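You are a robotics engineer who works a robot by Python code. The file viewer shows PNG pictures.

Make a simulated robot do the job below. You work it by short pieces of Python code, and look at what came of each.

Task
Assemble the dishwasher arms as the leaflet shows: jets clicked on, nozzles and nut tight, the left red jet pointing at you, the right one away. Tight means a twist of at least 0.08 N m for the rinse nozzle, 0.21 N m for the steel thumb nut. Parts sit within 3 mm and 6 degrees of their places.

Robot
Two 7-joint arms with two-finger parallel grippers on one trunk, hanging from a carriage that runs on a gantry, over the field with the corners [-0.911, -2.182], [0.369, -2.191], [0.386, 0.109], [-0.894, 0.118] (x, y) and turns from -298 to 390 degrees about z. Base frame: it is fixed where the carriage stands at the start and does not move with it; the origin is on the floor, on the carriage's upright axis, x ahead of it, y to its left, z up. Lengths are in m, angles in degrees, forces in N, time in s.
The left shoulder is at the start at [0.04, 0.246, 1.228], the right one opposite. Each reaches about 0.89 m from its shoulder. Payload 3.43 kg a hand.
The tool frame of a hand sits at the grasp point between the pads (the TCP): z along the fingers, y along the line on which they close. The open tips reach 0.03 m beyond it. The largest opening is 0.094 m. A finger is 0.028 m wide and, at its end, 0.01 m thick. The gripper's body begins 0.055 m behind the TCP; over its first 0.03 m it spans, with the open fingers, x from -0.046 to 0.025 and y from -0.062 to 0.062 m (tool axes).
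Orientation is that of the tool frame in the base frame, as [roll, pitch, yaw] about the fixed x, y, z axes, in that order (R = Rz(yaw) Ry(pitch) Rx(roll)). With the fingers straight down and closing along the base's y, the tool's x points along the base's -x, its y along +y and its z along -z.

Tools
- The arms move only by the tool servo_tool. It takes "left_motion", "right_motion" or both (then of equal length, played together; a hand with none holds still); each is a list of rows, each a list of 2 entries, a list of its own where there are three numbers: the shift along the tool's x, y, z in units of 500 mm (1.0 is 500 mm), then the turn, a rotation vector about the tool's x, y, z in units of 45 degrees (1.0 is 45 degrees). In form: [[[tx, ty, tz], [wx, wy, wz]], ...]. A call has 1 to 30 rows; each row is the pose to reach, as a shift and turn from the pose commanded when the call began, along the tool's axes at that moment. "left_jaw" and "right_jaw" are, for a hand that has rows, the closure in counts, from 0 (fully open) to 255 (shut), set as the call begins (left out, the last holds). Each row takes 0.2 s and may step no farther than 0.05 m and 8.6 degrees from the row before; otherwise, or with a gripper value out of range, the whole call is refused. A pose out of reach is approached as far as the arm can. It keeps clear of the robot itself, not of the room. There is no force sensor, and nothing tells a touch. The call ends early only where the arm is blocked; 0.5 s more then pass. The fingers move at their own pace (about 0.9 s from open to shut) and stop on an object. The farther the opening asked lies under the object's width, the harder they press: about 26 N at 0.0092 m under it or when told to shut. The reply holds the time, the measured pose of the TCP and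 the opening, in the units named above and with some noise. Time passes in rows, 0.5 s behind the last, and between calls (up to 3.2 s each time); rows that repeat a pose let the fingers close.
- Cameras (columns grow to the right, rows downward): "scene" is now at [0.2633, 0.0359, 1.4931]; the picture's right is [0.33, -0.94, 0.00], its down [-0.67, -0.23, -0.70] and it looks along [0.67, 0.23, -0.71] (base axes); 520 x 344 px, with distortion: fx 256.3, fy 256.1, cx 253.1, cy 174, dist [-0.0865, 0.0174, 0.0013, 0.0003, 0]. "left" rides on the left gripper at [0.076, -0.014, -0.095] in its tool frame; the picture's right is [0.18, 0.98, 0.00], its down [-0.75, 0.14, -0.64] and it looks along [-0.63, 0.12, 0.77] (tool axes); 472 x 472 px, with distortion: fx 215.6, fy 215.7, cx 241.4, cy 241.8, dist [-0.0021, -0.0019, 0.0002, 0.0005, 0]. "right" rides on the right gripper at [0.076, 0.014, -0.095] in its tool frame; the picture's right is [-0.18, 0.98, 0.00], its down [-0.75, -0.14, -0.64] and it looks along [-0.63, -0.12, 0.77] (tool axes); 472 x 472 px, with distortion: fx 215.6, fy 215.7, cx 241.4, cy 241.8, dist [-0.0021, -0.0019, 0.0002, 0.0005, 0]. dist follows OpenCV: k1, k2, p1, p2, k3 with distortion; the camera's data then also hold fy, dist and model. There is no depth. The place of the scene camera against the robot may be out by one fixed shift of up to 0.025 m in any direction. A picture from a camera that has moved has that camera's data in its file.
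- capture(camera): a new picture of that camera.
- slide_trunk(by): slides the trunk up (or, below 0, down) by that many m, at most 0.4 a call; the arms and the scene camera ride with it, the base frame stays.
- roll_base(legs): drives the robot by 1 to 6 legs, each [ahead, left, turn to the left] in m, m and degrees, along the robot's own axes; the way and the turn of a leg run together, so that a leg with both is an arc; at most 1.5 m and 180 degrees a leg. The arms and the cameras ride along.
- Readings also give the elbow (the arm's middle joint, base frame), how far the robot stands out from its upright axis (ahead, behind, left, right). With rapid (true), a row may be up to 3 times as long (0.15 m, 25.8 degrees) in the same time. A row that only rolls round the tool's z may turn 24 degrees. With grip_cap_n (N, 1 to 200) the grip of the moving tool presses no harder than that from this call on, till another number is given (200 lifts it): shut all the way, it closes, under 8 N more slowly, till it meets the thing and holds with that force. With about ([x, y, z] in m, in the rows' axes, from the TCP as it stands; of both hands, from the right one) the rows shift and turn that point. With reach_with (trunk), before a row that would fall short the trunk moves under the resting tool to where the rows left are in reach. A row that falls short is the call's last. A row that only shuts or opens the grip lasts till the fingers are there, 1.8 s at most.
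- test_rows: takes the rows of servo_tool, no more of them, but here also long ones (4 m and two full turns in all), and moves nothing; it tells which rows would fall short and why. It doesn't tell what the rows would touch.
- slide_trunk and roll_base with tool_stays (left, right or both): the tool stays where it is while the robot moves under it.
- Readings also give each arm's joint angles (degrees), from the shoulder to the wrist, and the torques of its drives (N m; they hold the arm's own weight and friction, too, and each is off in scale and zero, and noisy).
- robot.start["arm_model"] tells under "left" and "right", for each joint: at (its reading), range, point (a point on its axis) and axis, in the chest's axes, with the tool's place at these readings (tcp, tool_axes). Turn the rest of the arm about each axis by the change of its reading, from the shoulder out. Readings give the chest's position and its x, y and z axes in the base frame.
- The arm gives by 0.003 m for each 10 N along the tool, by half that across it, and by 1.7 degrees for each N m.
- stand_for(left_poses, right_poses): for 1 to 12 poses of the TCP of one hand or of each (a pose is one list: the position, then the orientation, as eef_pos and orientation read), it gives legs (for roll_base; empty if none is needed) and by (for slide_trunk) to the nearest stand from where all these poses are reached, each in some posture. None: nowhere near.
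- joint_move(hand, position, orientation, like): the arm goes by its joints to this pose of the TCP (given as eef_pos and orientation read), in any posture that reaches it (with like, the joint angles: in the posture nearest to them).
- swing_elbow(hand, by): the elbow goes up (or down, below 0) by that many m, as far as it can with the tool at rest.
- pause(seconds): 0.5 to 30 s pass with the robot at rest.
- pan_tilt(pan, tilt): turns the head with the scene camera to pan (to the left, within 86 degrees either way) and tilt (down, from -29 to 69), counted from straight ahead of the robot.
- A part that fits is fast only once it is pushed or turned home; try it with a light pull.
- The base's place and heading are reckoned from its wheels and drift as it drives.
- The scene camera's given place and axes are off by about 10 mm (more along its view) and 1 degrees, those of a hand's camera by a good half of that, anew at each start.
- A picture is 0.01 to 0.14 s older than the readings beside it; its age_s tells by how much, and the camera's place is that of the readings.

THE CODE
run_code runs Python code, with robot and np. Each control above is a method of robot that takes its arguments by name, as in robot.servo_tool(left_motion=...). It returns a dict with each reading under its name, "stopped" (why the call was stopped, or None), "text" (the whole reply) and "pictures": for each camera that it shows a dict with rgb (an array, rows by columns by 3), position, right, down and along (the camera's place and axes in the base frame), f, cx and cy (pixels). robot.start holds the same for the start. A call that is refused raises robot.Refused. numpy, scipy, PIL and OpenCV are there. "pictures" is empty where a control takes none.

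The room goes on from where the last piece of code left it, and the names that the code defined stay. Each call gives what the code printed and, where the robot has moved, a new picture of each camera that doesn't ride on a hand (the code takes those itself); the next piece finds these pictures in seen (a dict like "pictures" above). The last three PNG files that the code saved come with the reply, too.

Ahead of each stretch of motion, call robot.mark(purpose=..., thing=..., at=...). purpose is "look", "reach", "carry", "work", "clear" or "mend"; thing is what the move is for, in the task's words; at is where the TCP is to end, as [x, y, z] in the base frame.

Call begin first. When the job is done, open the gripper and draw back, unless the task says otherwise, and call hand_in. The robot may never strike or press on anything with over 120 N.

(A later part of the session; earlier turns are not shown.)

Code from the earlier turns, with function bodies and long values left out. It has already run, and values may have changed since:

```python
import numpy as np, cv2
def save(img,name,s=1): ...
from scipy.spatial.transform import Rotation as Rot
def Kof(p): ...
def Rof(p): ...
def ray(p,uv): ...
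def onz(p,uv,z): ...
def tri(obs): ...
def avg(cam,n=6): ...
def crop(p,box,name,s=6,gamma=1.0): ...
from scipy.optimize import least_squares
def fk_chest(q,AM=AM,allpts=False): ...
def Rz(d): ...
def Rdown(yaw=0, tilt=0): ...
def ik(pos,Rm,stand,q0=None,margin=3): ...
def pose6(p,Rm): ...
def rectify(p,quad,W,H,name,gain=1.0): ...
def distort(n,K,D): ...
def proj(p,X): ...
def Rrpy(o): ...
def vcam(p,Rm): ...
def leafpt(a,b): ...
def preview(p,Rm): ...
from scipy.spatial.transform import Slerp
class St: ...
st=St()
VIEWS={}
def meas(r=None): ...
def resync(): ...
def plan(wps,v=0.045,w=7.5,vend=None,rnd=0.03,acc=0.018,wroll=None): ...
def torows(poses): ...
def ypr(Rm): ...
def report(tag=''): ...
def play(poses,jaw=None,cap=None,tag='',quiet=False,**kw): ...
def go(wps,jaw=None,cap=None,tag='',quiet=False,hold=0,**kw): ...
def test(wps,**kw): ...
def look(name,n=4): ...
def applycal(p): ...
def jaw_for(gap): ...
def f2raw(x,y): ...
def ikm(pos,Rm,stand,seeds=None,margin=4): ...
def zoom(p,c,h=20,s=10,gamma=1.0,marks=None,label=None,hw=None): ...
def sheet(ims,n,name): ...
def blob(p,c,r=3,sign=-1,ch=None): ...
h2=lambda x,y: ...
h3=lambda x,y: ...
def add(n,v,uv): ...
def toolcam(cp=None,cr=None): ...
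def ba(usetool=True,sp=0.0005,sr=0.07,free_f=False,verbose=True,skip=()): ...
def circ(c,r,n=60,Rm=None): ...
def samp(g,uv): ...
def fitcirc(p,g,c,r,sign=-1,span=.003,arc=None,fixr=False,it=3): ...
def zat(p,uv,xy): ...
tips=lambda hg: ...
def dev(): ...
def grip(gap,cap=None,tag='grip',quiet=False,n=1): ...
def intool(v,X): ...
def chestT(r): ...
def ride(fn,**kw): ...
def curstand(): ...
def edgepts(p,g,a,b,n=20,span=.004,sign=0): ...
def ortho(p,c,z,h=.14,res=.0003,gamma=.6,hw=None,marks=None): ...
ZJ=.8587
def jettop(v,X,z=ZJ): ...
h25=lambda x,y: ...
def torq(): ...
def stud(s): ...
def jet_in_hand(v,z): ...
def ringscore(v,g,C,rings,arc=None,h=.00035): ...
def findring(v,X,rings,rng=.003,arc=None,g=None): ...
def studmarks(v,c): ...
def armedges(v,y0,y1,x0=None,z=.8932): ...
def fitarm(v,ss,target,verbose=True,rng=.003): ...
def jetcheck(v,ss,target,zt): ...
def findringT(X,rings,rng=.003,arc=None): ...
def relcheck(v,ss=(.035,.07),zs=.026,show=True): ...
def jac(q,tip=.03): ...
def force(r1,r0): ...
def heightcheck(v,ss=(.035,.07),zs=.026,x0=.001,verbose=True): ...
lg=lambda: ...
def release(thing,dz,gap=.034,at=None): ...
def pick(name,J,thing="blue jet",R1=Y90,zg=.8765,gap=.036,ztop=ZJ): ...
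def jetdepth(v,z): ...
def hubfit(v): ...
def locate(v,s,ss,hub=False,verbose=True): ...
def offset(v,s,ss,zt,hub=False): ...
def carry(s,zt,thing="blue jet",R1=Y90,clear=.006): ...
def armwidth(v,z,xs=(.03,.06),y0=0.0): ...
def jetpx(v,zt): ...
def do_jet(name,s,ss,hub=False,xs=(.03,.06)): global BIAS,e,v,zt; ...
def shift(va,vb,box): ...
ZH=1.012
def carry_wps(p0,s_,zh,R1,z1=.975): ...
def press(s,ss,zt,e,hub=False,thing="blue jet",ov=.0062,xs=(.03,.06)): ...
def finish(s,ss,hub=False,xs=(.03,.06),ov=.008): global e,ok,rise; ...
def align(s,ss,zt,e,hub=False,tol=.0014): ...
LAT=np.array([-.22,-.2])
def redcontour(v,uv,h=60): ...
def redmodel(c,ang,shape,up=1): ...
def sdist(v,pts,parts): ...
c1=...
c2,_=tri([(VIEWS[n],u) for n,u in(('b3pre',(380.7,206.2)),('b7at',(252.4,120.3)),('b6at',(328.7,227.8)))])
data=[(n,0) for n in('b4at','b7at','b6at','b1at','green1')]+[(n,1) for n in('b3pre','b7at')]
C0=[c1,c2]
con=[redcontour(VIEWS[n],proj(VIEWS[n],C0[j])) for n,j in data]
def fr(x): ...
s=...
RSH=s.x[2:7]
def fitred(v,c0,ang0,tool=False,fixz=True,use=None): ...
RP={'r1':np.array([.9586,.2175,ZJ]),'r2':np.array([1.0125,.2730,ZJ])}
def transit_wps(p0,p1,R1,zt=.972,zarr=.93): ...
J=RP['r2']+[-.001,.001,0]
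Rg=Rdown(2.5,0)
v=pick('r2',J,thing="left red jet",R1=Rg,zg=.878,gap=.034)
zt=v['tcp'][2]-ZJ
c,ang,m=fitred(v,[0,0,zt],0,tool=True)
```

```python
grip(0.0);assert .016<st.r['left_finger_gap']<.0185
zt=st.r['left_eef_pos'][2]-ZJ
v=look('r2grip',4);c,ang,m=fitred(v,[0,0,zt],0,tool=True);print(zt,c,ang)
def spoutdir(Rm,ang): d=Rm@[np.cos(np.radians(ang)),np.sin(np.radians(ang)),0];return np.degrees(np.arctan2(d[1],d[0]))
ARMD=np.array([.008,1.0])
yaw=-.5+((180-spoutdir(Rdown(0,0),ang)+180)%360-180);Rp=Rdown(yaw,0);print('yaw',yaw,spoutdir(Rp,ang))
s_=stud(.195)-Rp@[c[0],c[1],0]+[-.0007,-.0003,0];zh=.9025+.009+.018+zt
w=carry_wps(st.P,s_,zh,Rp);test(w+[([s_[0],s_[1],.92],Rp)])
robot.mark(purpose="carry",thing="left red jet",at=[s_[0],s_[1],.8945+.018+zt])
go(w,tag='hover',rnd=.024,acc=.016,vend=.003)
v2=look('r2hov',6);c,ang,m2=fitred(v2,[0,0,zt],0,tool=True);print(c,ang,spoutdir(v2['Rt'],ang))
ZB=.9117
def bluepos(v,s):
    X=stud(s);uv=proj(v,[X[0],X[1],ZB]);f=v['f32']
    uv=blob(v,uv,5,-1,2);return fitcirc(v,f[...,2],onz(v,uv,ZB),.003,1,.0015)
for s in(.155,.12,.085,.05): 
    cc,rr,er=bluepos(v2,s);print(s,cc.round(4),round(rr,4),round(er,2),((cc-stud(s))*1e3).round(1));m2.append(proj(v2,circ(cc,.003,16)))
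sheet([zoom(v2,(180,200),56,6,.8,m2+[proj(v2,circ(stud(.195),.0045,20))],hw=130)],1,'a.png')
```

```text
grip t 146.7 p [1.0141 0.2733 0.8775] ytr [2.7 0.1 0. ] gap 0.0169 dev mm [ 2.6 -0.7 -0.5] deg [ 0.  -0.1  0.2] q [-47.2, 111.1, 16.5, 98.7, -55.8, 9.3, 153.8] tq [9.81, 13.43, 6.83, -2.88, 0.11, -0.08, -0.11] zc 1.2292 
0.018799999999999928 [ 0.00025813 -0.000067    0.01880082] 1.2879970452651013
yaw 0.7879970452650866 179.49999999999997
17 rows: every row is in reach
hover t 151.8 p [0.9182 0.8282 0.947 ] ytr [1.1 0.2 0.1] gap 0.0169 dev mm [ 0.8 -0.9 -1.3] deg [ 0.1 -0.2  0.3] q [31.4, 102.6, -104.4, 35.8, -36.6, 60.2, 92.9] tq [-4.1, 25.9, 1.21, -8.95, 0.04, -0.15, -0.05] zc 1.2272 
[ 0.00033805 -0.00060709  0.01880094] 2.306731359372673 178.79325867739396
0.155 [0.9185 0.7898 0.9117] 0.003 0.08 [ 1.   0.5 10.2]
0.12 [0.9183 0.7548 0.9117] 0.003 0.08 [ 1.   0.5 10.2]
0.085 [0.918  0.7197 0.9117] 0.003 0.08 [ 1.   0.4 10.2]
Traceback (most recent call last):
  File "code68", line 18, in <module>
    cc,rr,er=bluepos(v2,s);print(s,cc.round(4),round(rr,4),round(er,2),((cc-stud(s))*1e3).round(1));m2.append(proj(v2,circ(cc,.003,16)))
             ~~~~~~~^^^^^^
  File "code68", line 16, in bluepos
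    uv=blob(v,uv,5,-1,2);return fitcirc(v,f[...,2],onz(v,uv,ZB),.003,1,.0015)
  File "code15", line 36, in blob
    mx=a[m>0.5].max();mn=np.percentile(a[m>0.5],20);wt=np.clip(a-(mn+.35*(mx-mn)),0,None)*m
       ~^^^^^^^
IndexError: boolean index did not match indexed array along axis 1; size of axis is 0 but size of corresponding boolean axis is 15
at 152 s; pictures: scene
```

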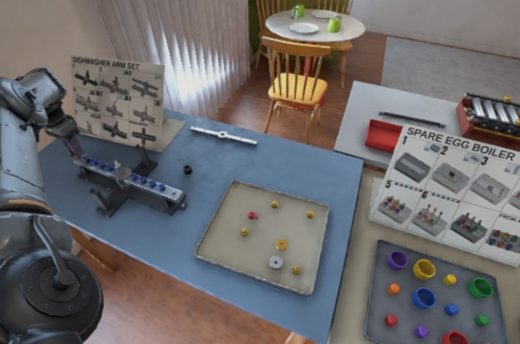

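```python
def redoffset(v,s,ss,zt,ang0,name='a.png',ctr=(180,200)):
    o=v['position'];cs=np.array([bluepos(v,q)[0] for q in ss]);ss_=np.array(ss)
    k=np.polyfit(ss_,cs[:,1],1)[0];cc=o+(cs-o)/k
    px=np.polyfit(ss_,cc[:,0],1);tg=np.array([np.polyval(px,s),(cc[:,1]-ss_).mean()+s,cc[0,2]-.0102])
    c,ang,m=fitred(v,[0,0,zt],ang0,tool=True);jb=v['tcp']+v['Rt']@[c[0],.0001,zt+.018];e=tg-jb
    print('  k',round(k,4),'slope',round(px[0],4),'stud',tg.round(4),'in hand',c.round(4),'spout',round(spoutdir(v['Rt'],ang),1),'err',(e*1e3).round(2))
    im=zoom(v,ctr,56,6,.8,m+[proj(v,circ(x,.003,16)) for x in cs]+[proj(v,circ(tg,.0045,20))],hw=130)
    return e,im
e,im=redoffset(v2,.195,[.155,.12,.085],zt,0)
sheet([im,zoom(v2,(240,200),28,12,.8,hw=65)],1,'a.png')
```

```text
k 1.0018 slope 0.0074 stud [0.9187 0.8299 0.9017] in hand [ 0.0003 -0.0006  0.0188] spout 178.8 err [ 0.7   1.53 -8.47]
at 152 s; pictures: a.png
```

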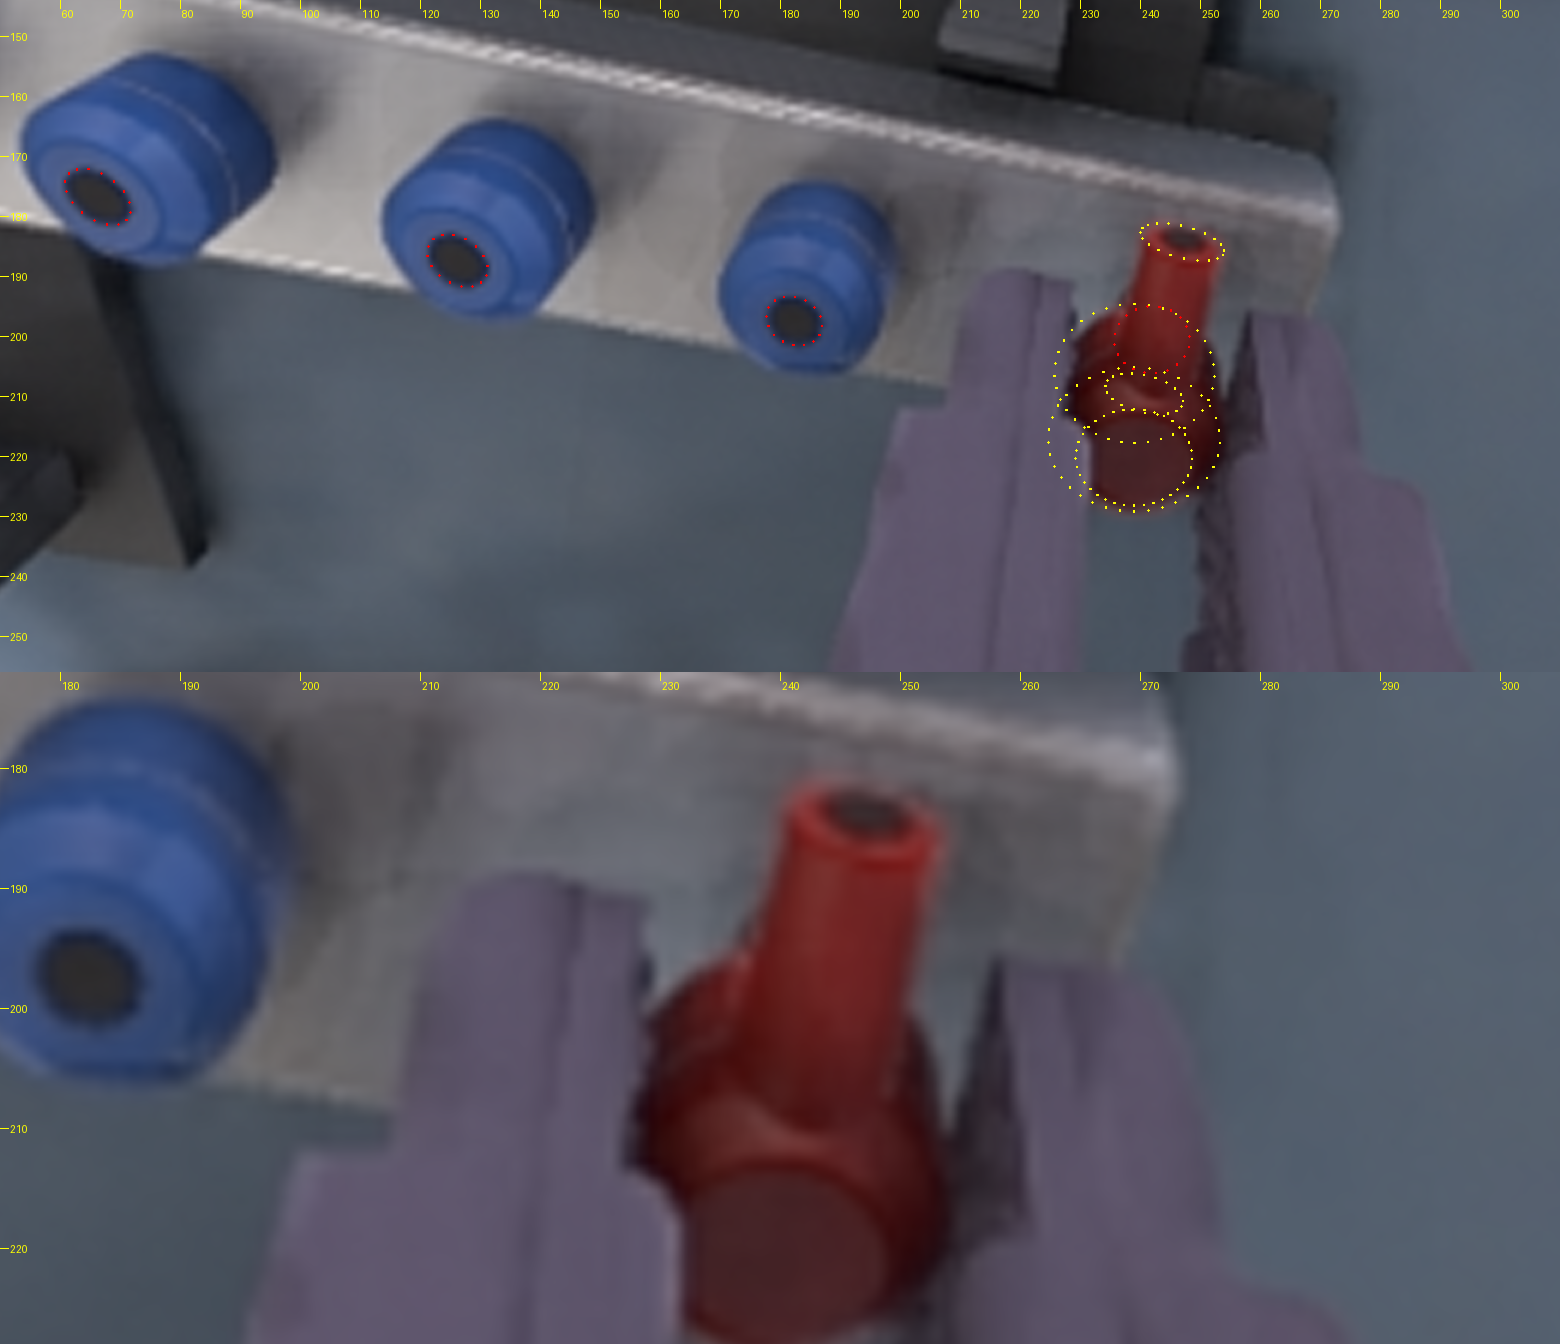

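```python
def pressred(s,ss,zt,e,ang0,thing,ov,ctr):
    r0=lg();p=st.P+[e[0]*.75,e[1]*.75,0];zc=p[2]+e[2];zs=zc-.0078
    robot.mark(purpose="work",thing=thing,at=[p[0],p[1],zs])
    go([([p[0],p[1],zc+.001],st.R),([p[0],p[1],zs],st.R),([p[0]+LAT[0]*ov,p[1]+LAT[1]*ov,zs-ov],st.R)],tag='press',v=.005,acc=.005,vend=.0025,rnd=.001)
    F=force(lg(),r0);va=look(f'pr{s}',4);zr=st.r['left_eef_pos'][2];print('  F',F)
    ea,ia=redoffset(va,s,ss,zt,ang0,ctr=ctr)
    if ea[2]<.005 and zr-zs>.004:
        sheet([ia],1,'a.png');print('NOT ON THE STUD');return 0
    go([([p[0],p[1],zr+.0058],st.R)],tag='pull',v=.005,acc=.006,vend=.002)
    vb=look(f'pu{s}',4);rise=st.r['left_eef_pos'][2]-zr;eb,ib=redoffset(vb,s,ss,zt,ang0,ctr=ctr)
    print('  F',force(lg(),r0),'rose',round(rise*1e3,1),'blue px',[(proj(vb,bluepos(vb,q)[0])-proj(va,bluepos(va,q)[0])).round(2) for q in ss])
    sheet([ia,ib],1,'a.png');return rise
go([(st.P+[e[0]*.75,e[1]*.75,-.0058],Rz(-.9)@st.R)],tag='align',v=.005,acc=.006,vend=.003)
v=look('r2al',4);e,im=redoffset(v,.195,[.155,.12,.085],zt,0)
assert np.hypot(*e[:2])<.0014
rise=pressred(.195,[.155,.12,.085],zt,e,0,"left red jet",.0075,(180,200))
```

```text
align t 152.7 p [0.9187 0.8291 0.9421] ytr [ 0.1 -0.   0.1] gap 0.0169 dev mm [ 0.8 -1.1 -0.4] deg [ 0.1 -0.   0.2] q [32.4, 101.8, -106.0, 35.1, -35.4, 60.4, 92.8] tq [-3.47, 25.46, 0.94, -8.83, 0.03, -0.15, -0.13] zc 1.2272 
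  k 1.0089 slope 0.0066 stud [0.9182 0.8305 0.9026] in hand [ 0.0003 -0.0006  0.0188] spout 177.2 err [-0.22  1.21 -2.72]
press t 153.7 p [0.9171 0.8308 0.9309] ytr [ 0.2  0.3 -0. ] gap 0.0169 dev mm [1.  1.2 6.4] deg [ 0.  -0.3  0.3] q [36.9, 101.0, -111.1, 34.8, -33.3, 60.1, 94.3] tq [-4.55, 17.33, -0.67, -5.67, -0.07, -1.15, -0.13] zc 1.2289 
  F [ -0.2   4.7 -17. ]
  k 1.0026 slope 0.0075 stud [0.9174 0.8308 0.9018] in hand [ 0.     -0.0004  0.0188] spout 177.7 err [ 0.15 -0.09  7.69]
pull t 154.8 p [0.9187 0.8312 0.9368] ytr [ 0.1 -0.   0. ] gap 0.0169 dev mm [0.9 0.1 0.1] deg [ 0.  -0.   0.2] q [34.5, 100.9, -108.8, 34.0, -34.3, 60.7, 93.5] tq [-4.39, 24.42, 0.81, -9.31, -0.01, 0.0, -0.07] zc 1.2267 
  k 1.0167 slope 0.005 stud [0.9186 0.8307 0.9034] in hand [-0.     -0.0004  0.0188] spout 178.0 err [-0.06 -0.56  3.42]
  F [-0.3 -0.5  0.3] rose 5.9 blue px [array([ 0.82, -3.96]), array([ 2.48, -3.6 ]), array([ 4.32, -3.25])]
at 155 s; pictures: scene, a.png
```

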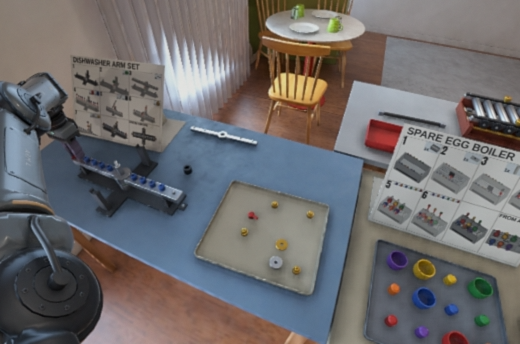

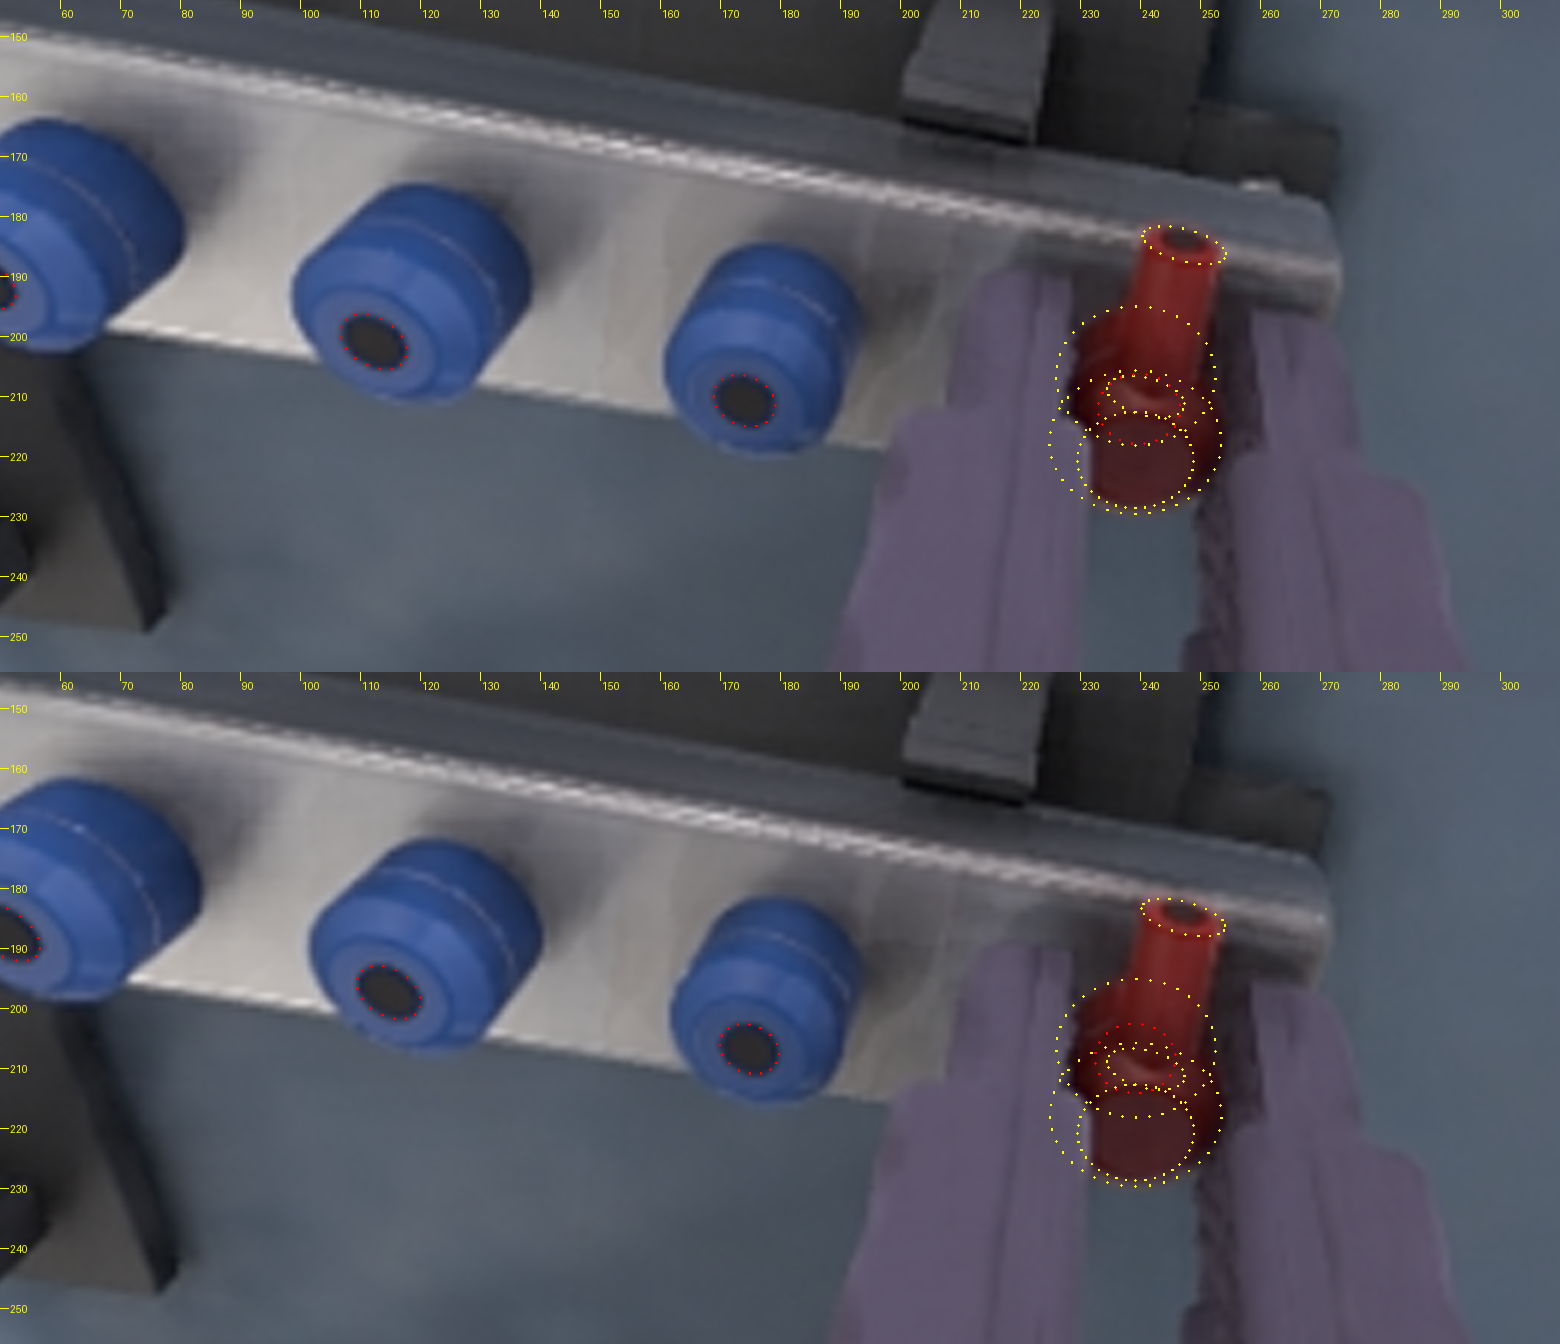

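```python
robot.mark(purpose="mend",thing="left red jet",at=[st.P[0],st.P[1],st.P[2]+.008])
go([(st.P+[0,-.0003,.008],st.R)],tag='lift clear',v=.008,acc=.008,vend=.003)
v=look('r2clear',4);e,im=redoffset(v,.195,[.155,.12,.085],zt,0)
assert np.hypot(*e[:2])<.0014 and e[2]<-.001
rise=pressred(.195,[.155,.12,.085],zt,e,0,"left red jet",.0082,(180,200))
```

```text
lift clear t 155.7 p [0.9179 0.8299 0.9436] ytr [ 0.1 -0.   0. ] gap 0.0169 dev mm [ 0.1 -0.9 -1.1] deg [ 0.  -0.   0.2] q [32.3, 101.9, -106.0, 34.8, -35.7, 60.7, 92.5] tq [-4.27, 24.52, 1.04, -9.27, 0.0, 0.01, -0.11] zc 1.2267 
  k 1.0065 slope 0.0072 stud [0.9184 0.83   0.9023] in hand [ 0.0001 -0.0005  0.0188] spout 177.6 err [ 0.69 -0.02 -4.5 ]
press t 156.9 p [0.9181 0.8299 0.9314] ytr [0.1 0.3 0. ] gap 0.0169 dev mm [1.6 0.7 7.2] deg [-0.  -0.3  0.2] q [37.0, 101.1, -110.9, 34.9, -33.8, 59.8, 94.0] tq [-4.6, 16.9, 0.08, -5.54, -0.15, -1.0, -0.13] zc 1.2277 
  F [ -0.2   4.6 -17.2]
  k 1.0116 slope 0.0072 stud [0.918  0.83   0.9028] in hand [-0.0001 -0.0004  0.0188] spout 177.7 err [-0.31 -0.02  8.17]
pull t 157.9 p [0.9198 0.8287 0.9365] ytr [0.1 0.1 0.1] gap 0.0169 dev mm [ 1.5 -2.1 -0.7] deg [ 0.1 -0.1  0.2] q [34.2, 101.1, -108.0, 34.3, -35.0, 60.4, 93.0] tq [-4.47, 24.89, 0.6, -8.98, 0.0, -0.16, -0.13] zc 1.227 
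  k 1.0069 slope 0.0096 stud [0.9196 0.8291 0.9023] in hand [ 0.0001 -0.0004  0.0188] spout 177.6 err [-0.23  0.27  2.6 ]
  F [-0.2  0.8 -0.8] rose 5.1 blue px [array([ 2.64, -5.  ]), array([ 4.56, -4.94]), array([ 6.79, -4.86])]
at 158 s; pictures: scene, a.png
```

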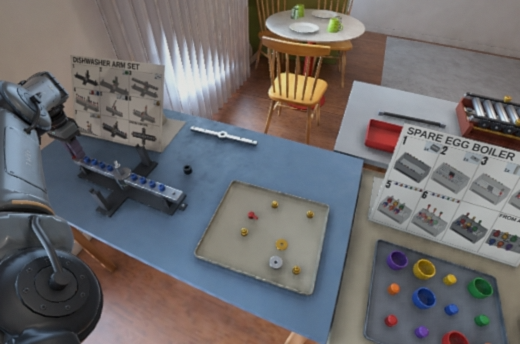

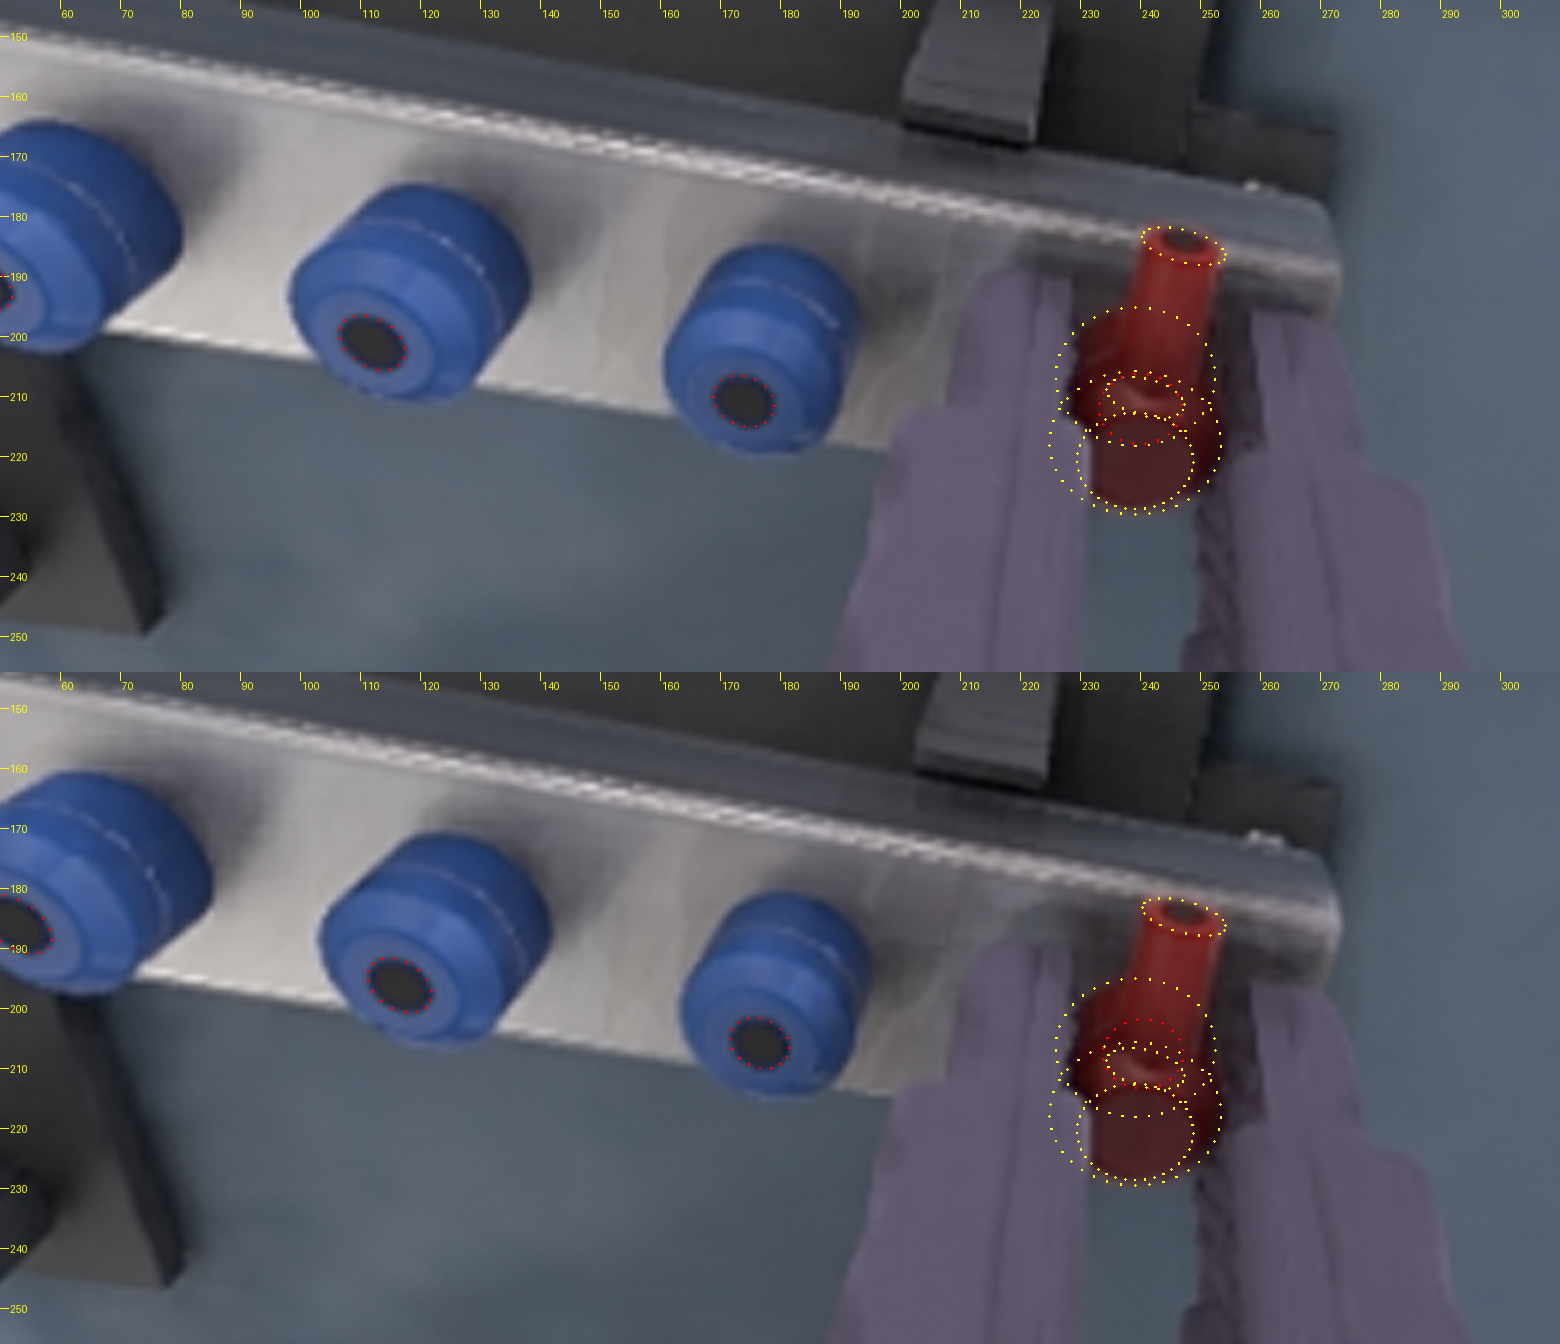

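```python
def pressred2(s,ss,zt,e,ang0,thing,ov,ctr):
    r0=lg();p=st.P+[e[0]*.75,e[1]*.75,0];zc=p[2]+e[2];zs=zc-.0078
    robot.mark(purpose="work",thing=thing,at=[p[0],p[1],zs])
    go([([p[0],p[1],zc+.001],st.R),([p[0],p[1],zs],st.R),([p[0]+LAT[0]*ov,p[1]+LAT[1]*ov,zs-ov],st.R)],tag='press',v=.005,acc=.005,vend=.0025,rnd=.001)
    F=force(lg(),r0);va=look(f'pr{s}',4);zr=st.r['left_eef_pos'][2];print('  F',F)
    ea,ia=redoffset(va,s,ss,zt,ang0,ctr=ctr)
    if ea[2]<.005 and zr-zs>.004:
        sheet([ia],1,'a.png');print('NOT ON THE STUD');return 0
    go([([p[0],p[1],zr-.0006],st.R)],tag='ease',v=.008,acc=.008,vend=.004);print('  F',force(lg(),r0))
    grip(0.0,cap=2,tag='relax',quiet=True)
    vm=look(f'pm{s}',4);em,im=redoffset(vm,s,ss,zt,ang0,ctr=ctr)
    go([([p[0],p[1],zr+.005],st.R)],tag='pull',v=.003,acc=.004,vend=.002)
    vb=look(f'pu{s}',4);rise=st.r['left_eef_pos'][2]-zr;eb,ib=redoffset(vb,s,ss,zt,ang0,ctr=ctr)
    print('  F',force(lg(),r0),'rose',round(rise*1e3,1),'blue px',[(proj(vb,bluepos(vb,q)[0])-proj(vm,bluepos(vm,q)[0])).round(2) for q in ss],'red px',shift(vm,vb,(234,212,248,232)))
    sheet([im,ib],1,'a.png');return rise
robot.mark(purpose="mend",thing="left red jet",at=[st.P[0],st.P[1],st.P[2]+.008])
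go([(st.P+[-.0003,0,.009],st.R)],tag='lift clear',v=.008,acc=.008,vend=.003)
v=look('r2clear2',4);e,im=redoffset(v,.195,[.155,.12,.085],zt,0)
assert np.hypot(*e[:2])<.0015 and e[2]<-.001
LAT=np.array([-.18,-.35])
rise=pressred2(.195,[.155,.12,.085],zt,e,0,"left red jet",.0105,(180,200))
```

```text
lift clear t 158.6 p [0.9178 0.8306 0.9473] ytr [0.1 0.1 0.2] gap 0.0169 dev mm [-0.2 -0.2  1.1] deg [ 0.2 -0.1  0.2] q [32.0, 101.8, -105.7, 34.5, -36.0, 60.9, 92.2] tq [-3.78, 24.62, 0.5, -9.28, 0.12, 0.0, -0.12] zc 1.227 
  k 1.0209 slope 0.0111 stud [0.9182 0.8299 0.9041] in hand [ 0.0002 -0.0006  0.0188] spout 177.5 err [ 0.56 -0.9  -6.39]
press t 160.0 p [0.9181 0.8293 0.9318] ytr [0.1 0.3 0.2] gap 0.0169 dev mm [ 1.6  2.8 10.3] deg [ 0.2 -0.3  0.2] q [36.9, 101.4, -110.0, 35.7, -34.7, 58.8, 93.3] tq [-3.54, 14.42, 0.27, -3.5, 0.02, -0.54, -0.15] zc 1.2291 
  F [  0.    2.4 -21. ]
  k 1.0136 slope 0.0082 stud [0.9182 0.8294 0.903 ] in hand [-0.0001 -0.0003  0.0188] spout 178.0 err [-0.18 -0.1   7.99]
ease t 160.7 p [0.9182 0.8292 0.932 ] ytr [0.1 0.2 0.3] gap 0.0169 dev mm [-0.2 -0.9  0.8] deg [ 0.3 -0.2  0.2] q [35.8, 100.8, -109.5, 34.4, -34.7, 59.8, 93.3] tq [-3.74, 23.22, 1.21, -8.54, -0.01, 0.13, -0.16] zc 1.2264 
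  F [-0.3 -0.7 -1.7]
  k 1.0147 slope 0.0096 stud [0.9187 0.8292 0.9031] in hand [ 0.     -0.0002  0.0188] spout 178.4 err [ 0.09 -0.17  7.72]
pull t 162.1 p [0.9177 0.8289 0.9356] ytr [0.1 0.2 0.4] gap 0.0179 dev mm [-0.7 -1.2 -1.2] deg [ 0.4 -0.2  0.2] q [34.7, 101.3, -108.0, 34.8, -35.5, 59.7, 92.7] tq [-4.11, 25.6, 1.12, -9.63, 0.13, 0.19, -0.12] zc 1.2267 
  k 1.0307 slope 0.0176 stud [0.9189 0.8287 0.9049] in hand [-0.0001 -0.0002  0.0188] spout 178.1 err [ 1.   -0.57  6.14]
  F [ 0.1 -1.   2.4] rose 3.8 blue px [array([ 0.06, -0.44]), array([ 0.43, -0.62]), array([ 1.18, -1.02])] red px (np.float64(0.0), np.float64(0.0), 0.99)
at 162 s; pictures: scene, a.png
```

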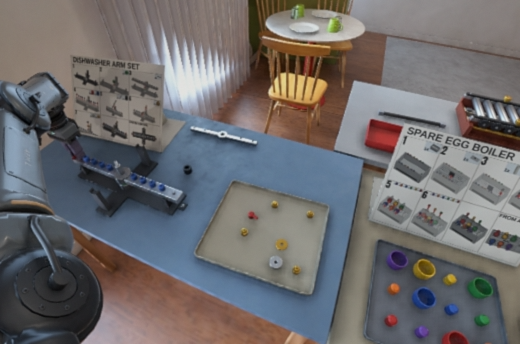

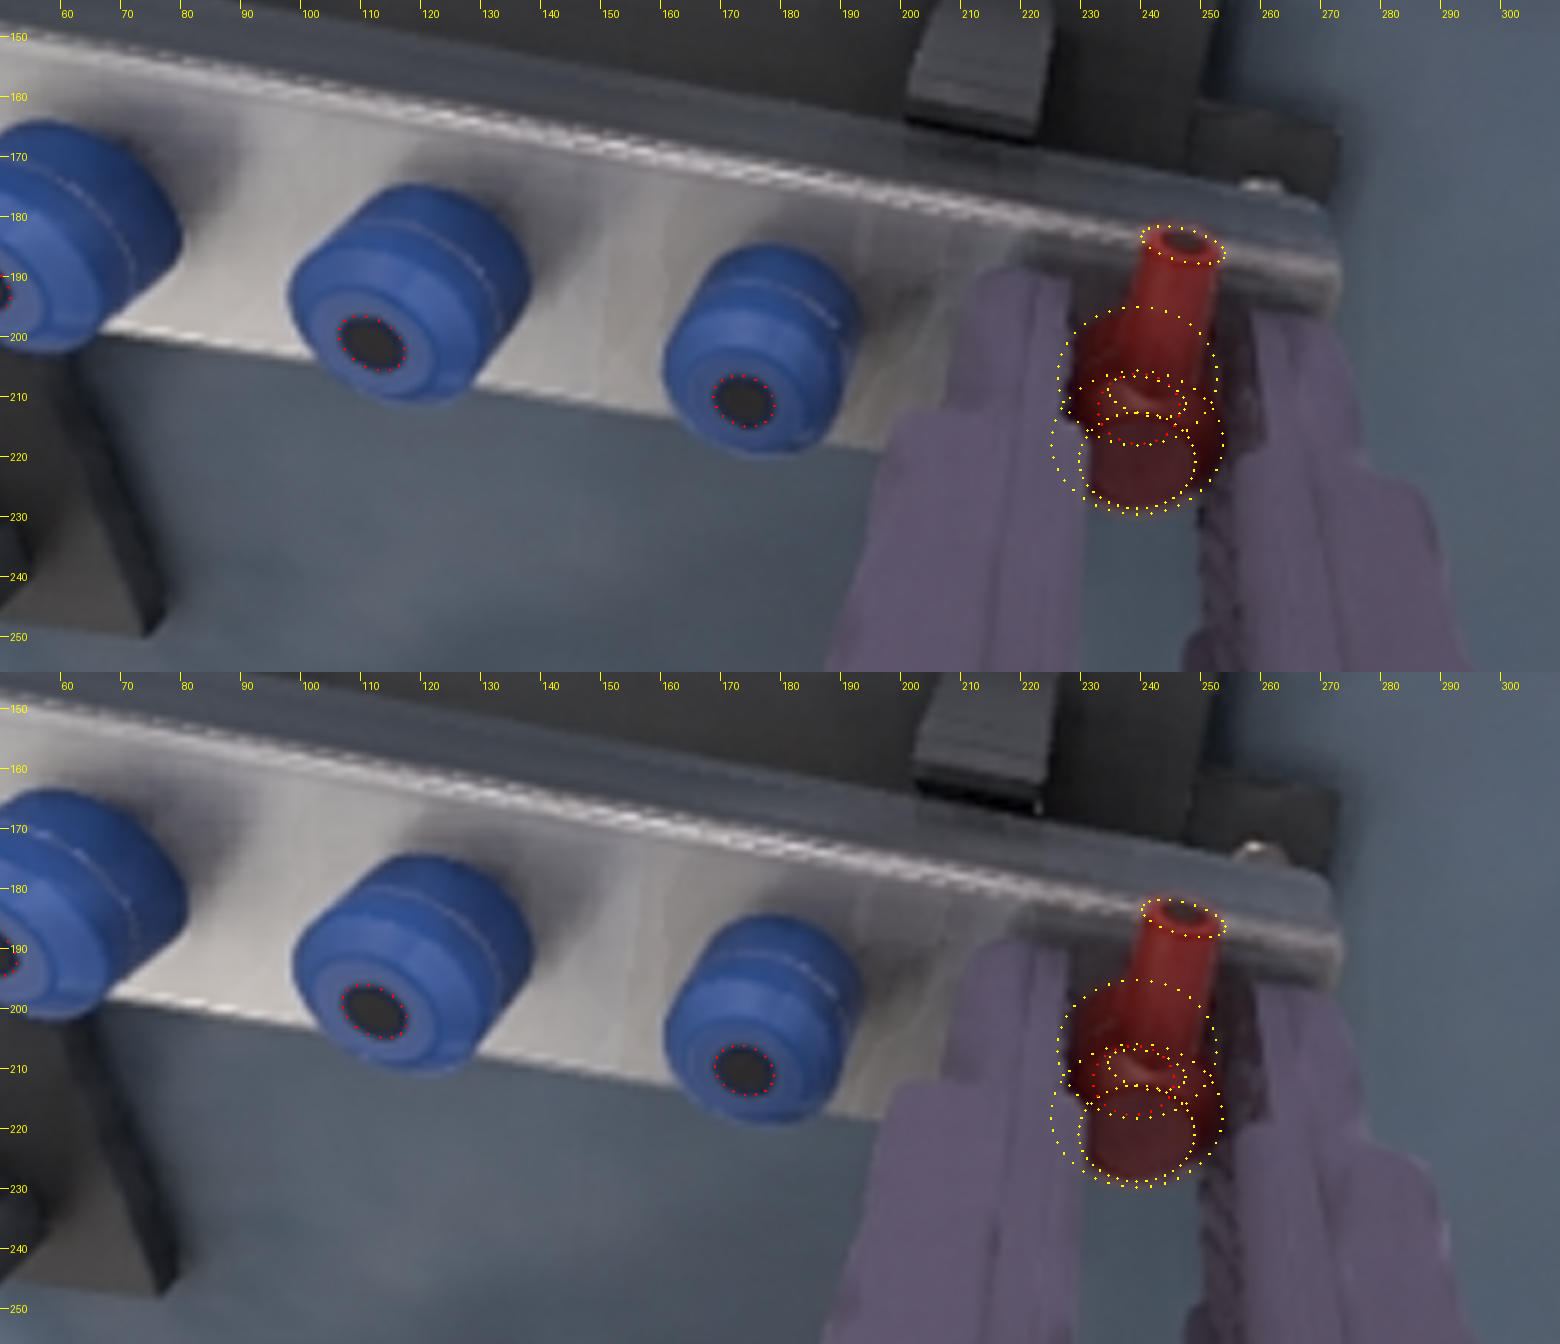

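```python
release("left red jet",rise+.0007,gap=.027)
v=look('r2done',4);e,im=redoffset(v,.195,[.155,.12,.085],zt,0)
c,ang,m=fitred(v,[0,0,zt],0,tool=True);print('left red spout',spoutdir(v['Rt'],ang))
J=RP['r1']+[-.001,.001,0];Rg=Rdown(-107,0)
test(transit_wps(st.P,J,Rg)+[([J[0],J[1],.878],Rg)])
v=pick('r1',J,thing="right red jet",R1=Rg,zg=.879,gap=.034)
zt=v['tcp'][2]-ZJ
c,ang,m=fitred(v,[0,0,zt],180,tool=True);print(c,ang)
sheet([im,zoom(v,(240,210),56,6,.8,m,hw=130)],1,'a.png')
```

```text
k 1.0011 slope 0.01 stud [0.9191 0.8283 0.9016] in hand [ 0.0004 -0.0005  0.0188] spout 177.6 err [ 0.49 -0.21  7.22]
left red spout 177.6150335587305
20 rows: every row is in reach
to r1 t 168.0 p [0.959  0.2182 0.8783] ytr [-106.7   -0.     0. ] gap 0.0338 dev mm [ 1.4 -0.3 -0.7] deg [0.  0.  0.3] q [-43.5, 125.7, 4.5, 111.7, -40.5, 9.1, 62.8] tq [10.38, 11.55, 5.42, -2.69, 0.15, -0.2, -0.03] zc 1.2292 
[-0.0010572  -0.00051934  0.01960156] 181.93360761493474
at 168 s; pictures: scene, a.png
```

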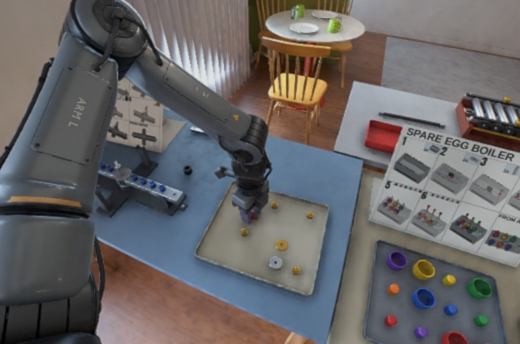

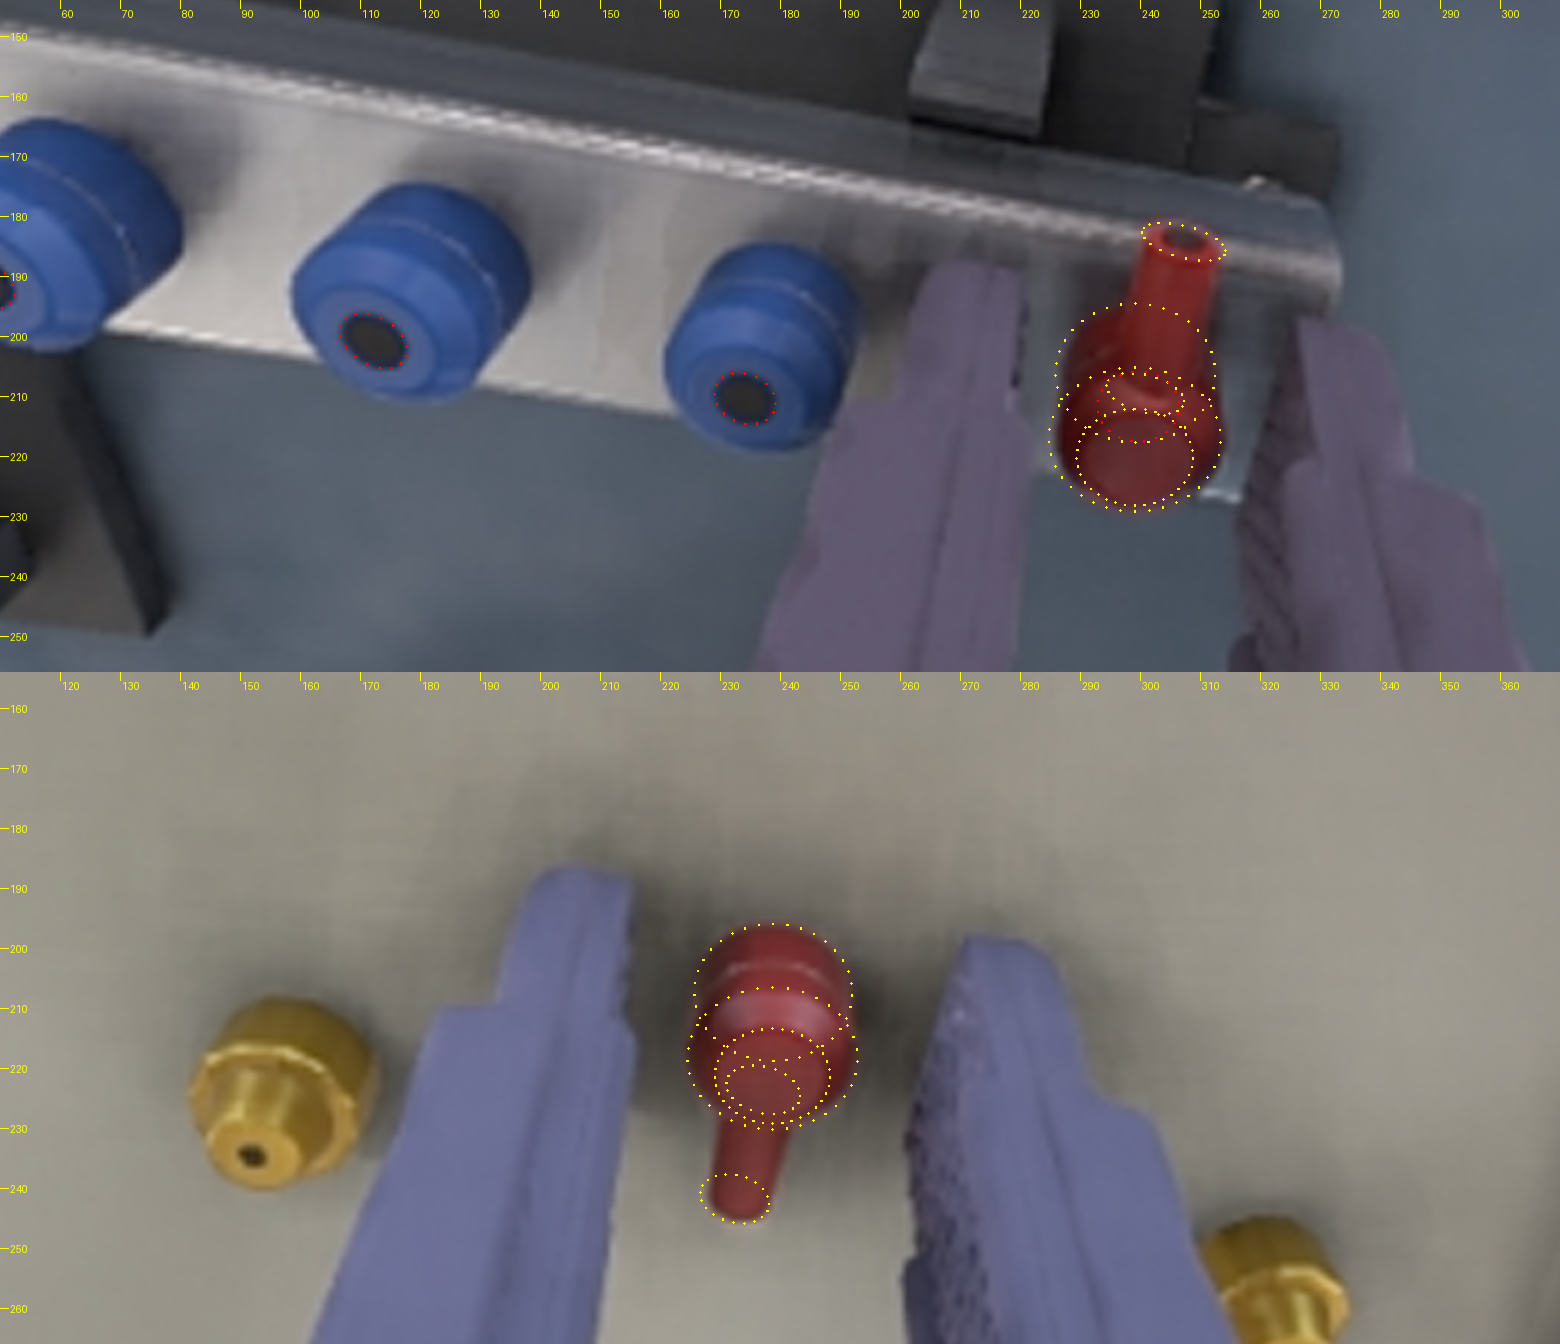

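```python
def spread(pts,R1,f0=0,f1=None):
    """waypoints with the turn to R1 spread from point f0 to point f1 (index into [start]+pts)"""
    P_=np.array([st.P]+[np.array(p,float) for p in pts]);s=np.r_[0,np.cumsum(np.linalg.norm(np.diff(P_,axis=0),axis=1))]
    f1=len(pts) if f1 is None else f1;t=np.clip((s-s[f0])/(s[f1]-s[f0]),0,1);sl=Slerp([0,1],Rot.from_matrix([st.R,R1]))
    return [(P_[i],sl(t[i]).as_matrix()) for i in range(1,len(P_))]
grip(0.0);assert .016<st.r['left_finger_gap']<.0185
zt=st.r['left_eef_pos'][2]-ZJ
v=look('r1grip',4);c,ang,m=fitred(v,[0,0,zt],180,tool=True);print(zt,c,ang)
tipy=c[1]+RSH[2]*np.sin(np.radians(ang));ang2=180-np.degrees((tipy-.0001)/RSH[2]);print('angle with centred body',ang2)
angm=(ang+ang2)/2
yaw=-.5+((0-spoutdir(Rdown(0,0),angm)+180)%360-180);Rp=Rdown(yaw,0);print('yaw',yaw,spoutdir(Rp,angm))
s_=stud(-.195)-Rp@[c[0],0,0]+[-.0007,.0003,0];zh=.9025+.008+.018+zt
w=spread([[st.P[0],st.P[1],.915],[.945,.30,.965],[s_[0],s_[1]-.01,.972],[s_[0],s_[1],zh+.01],[s_[0],s_[1],zh]],Rp,1,3);test(w+[([s_[0],s_[1],.92],Rp)])
robot.mark(purpose="carry",thing="right red jet",at=[s_[0],s_[1],.8945+.018+zt])
go(w,tag='hover',rnd=.02,acc=.016,vend=.003,w=8.2)
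v2=look('r1hov',6);sheet([zoom(v2,(330,215),56,6,.8,hw=130)],1,'b.png')
e,im=redoffset(v2,-.195,[-.12,-.085,-.05],zt,180,ctr=(330,215));sheet([im],1,'a.png')
```

```text
grip t 168.7 p [0.959  0.218  0.8781] ytr [-106.7   -0.     0. ] gap 0.017 dev mm [ 1.4 -0.5 -0.9] deg [0.  0.  0.3] q [-43.5, 125.7, 4.5, 111.7, -40.4, 9.0, 62.8] tq [11.17, 11.3, 5.21, -3.29, 0.03, -0.08, -0.07] zc 1.2292 
0.019399999999999973 [-0.00099228 -0.00081579  0.01940077] 179.52992808492635
angle with centred body 181.9405237064219
yaw 0.23522589567414798 -0.49999999999999556
18 rows: every row is in reach
hover t 172.8 p [0.9136 0.4381 0.9467] ytr [ 0.5 -0.  -0.2] gap 0.017 dev mm [ 0.6 -1.5 -1.2] deg [-0.2 -0.   0.3] q [21.0, 123.8, -58.0, 117.6, -47.3, 14.2, 138.5] tq [1.54, 19.1, 5.53, -3.59, 0.18, -0.19, -0.08] zc 1.2297 
  k 1.008 slope 0.0047 stud [0.9139 0.4394 0.9025] in hand [-0.0012 -0.0008  0.0194] spout 8.1 err [-0.91  1.35 -6.79]
at 173 s; pictures: scene, b.png, a.png
```

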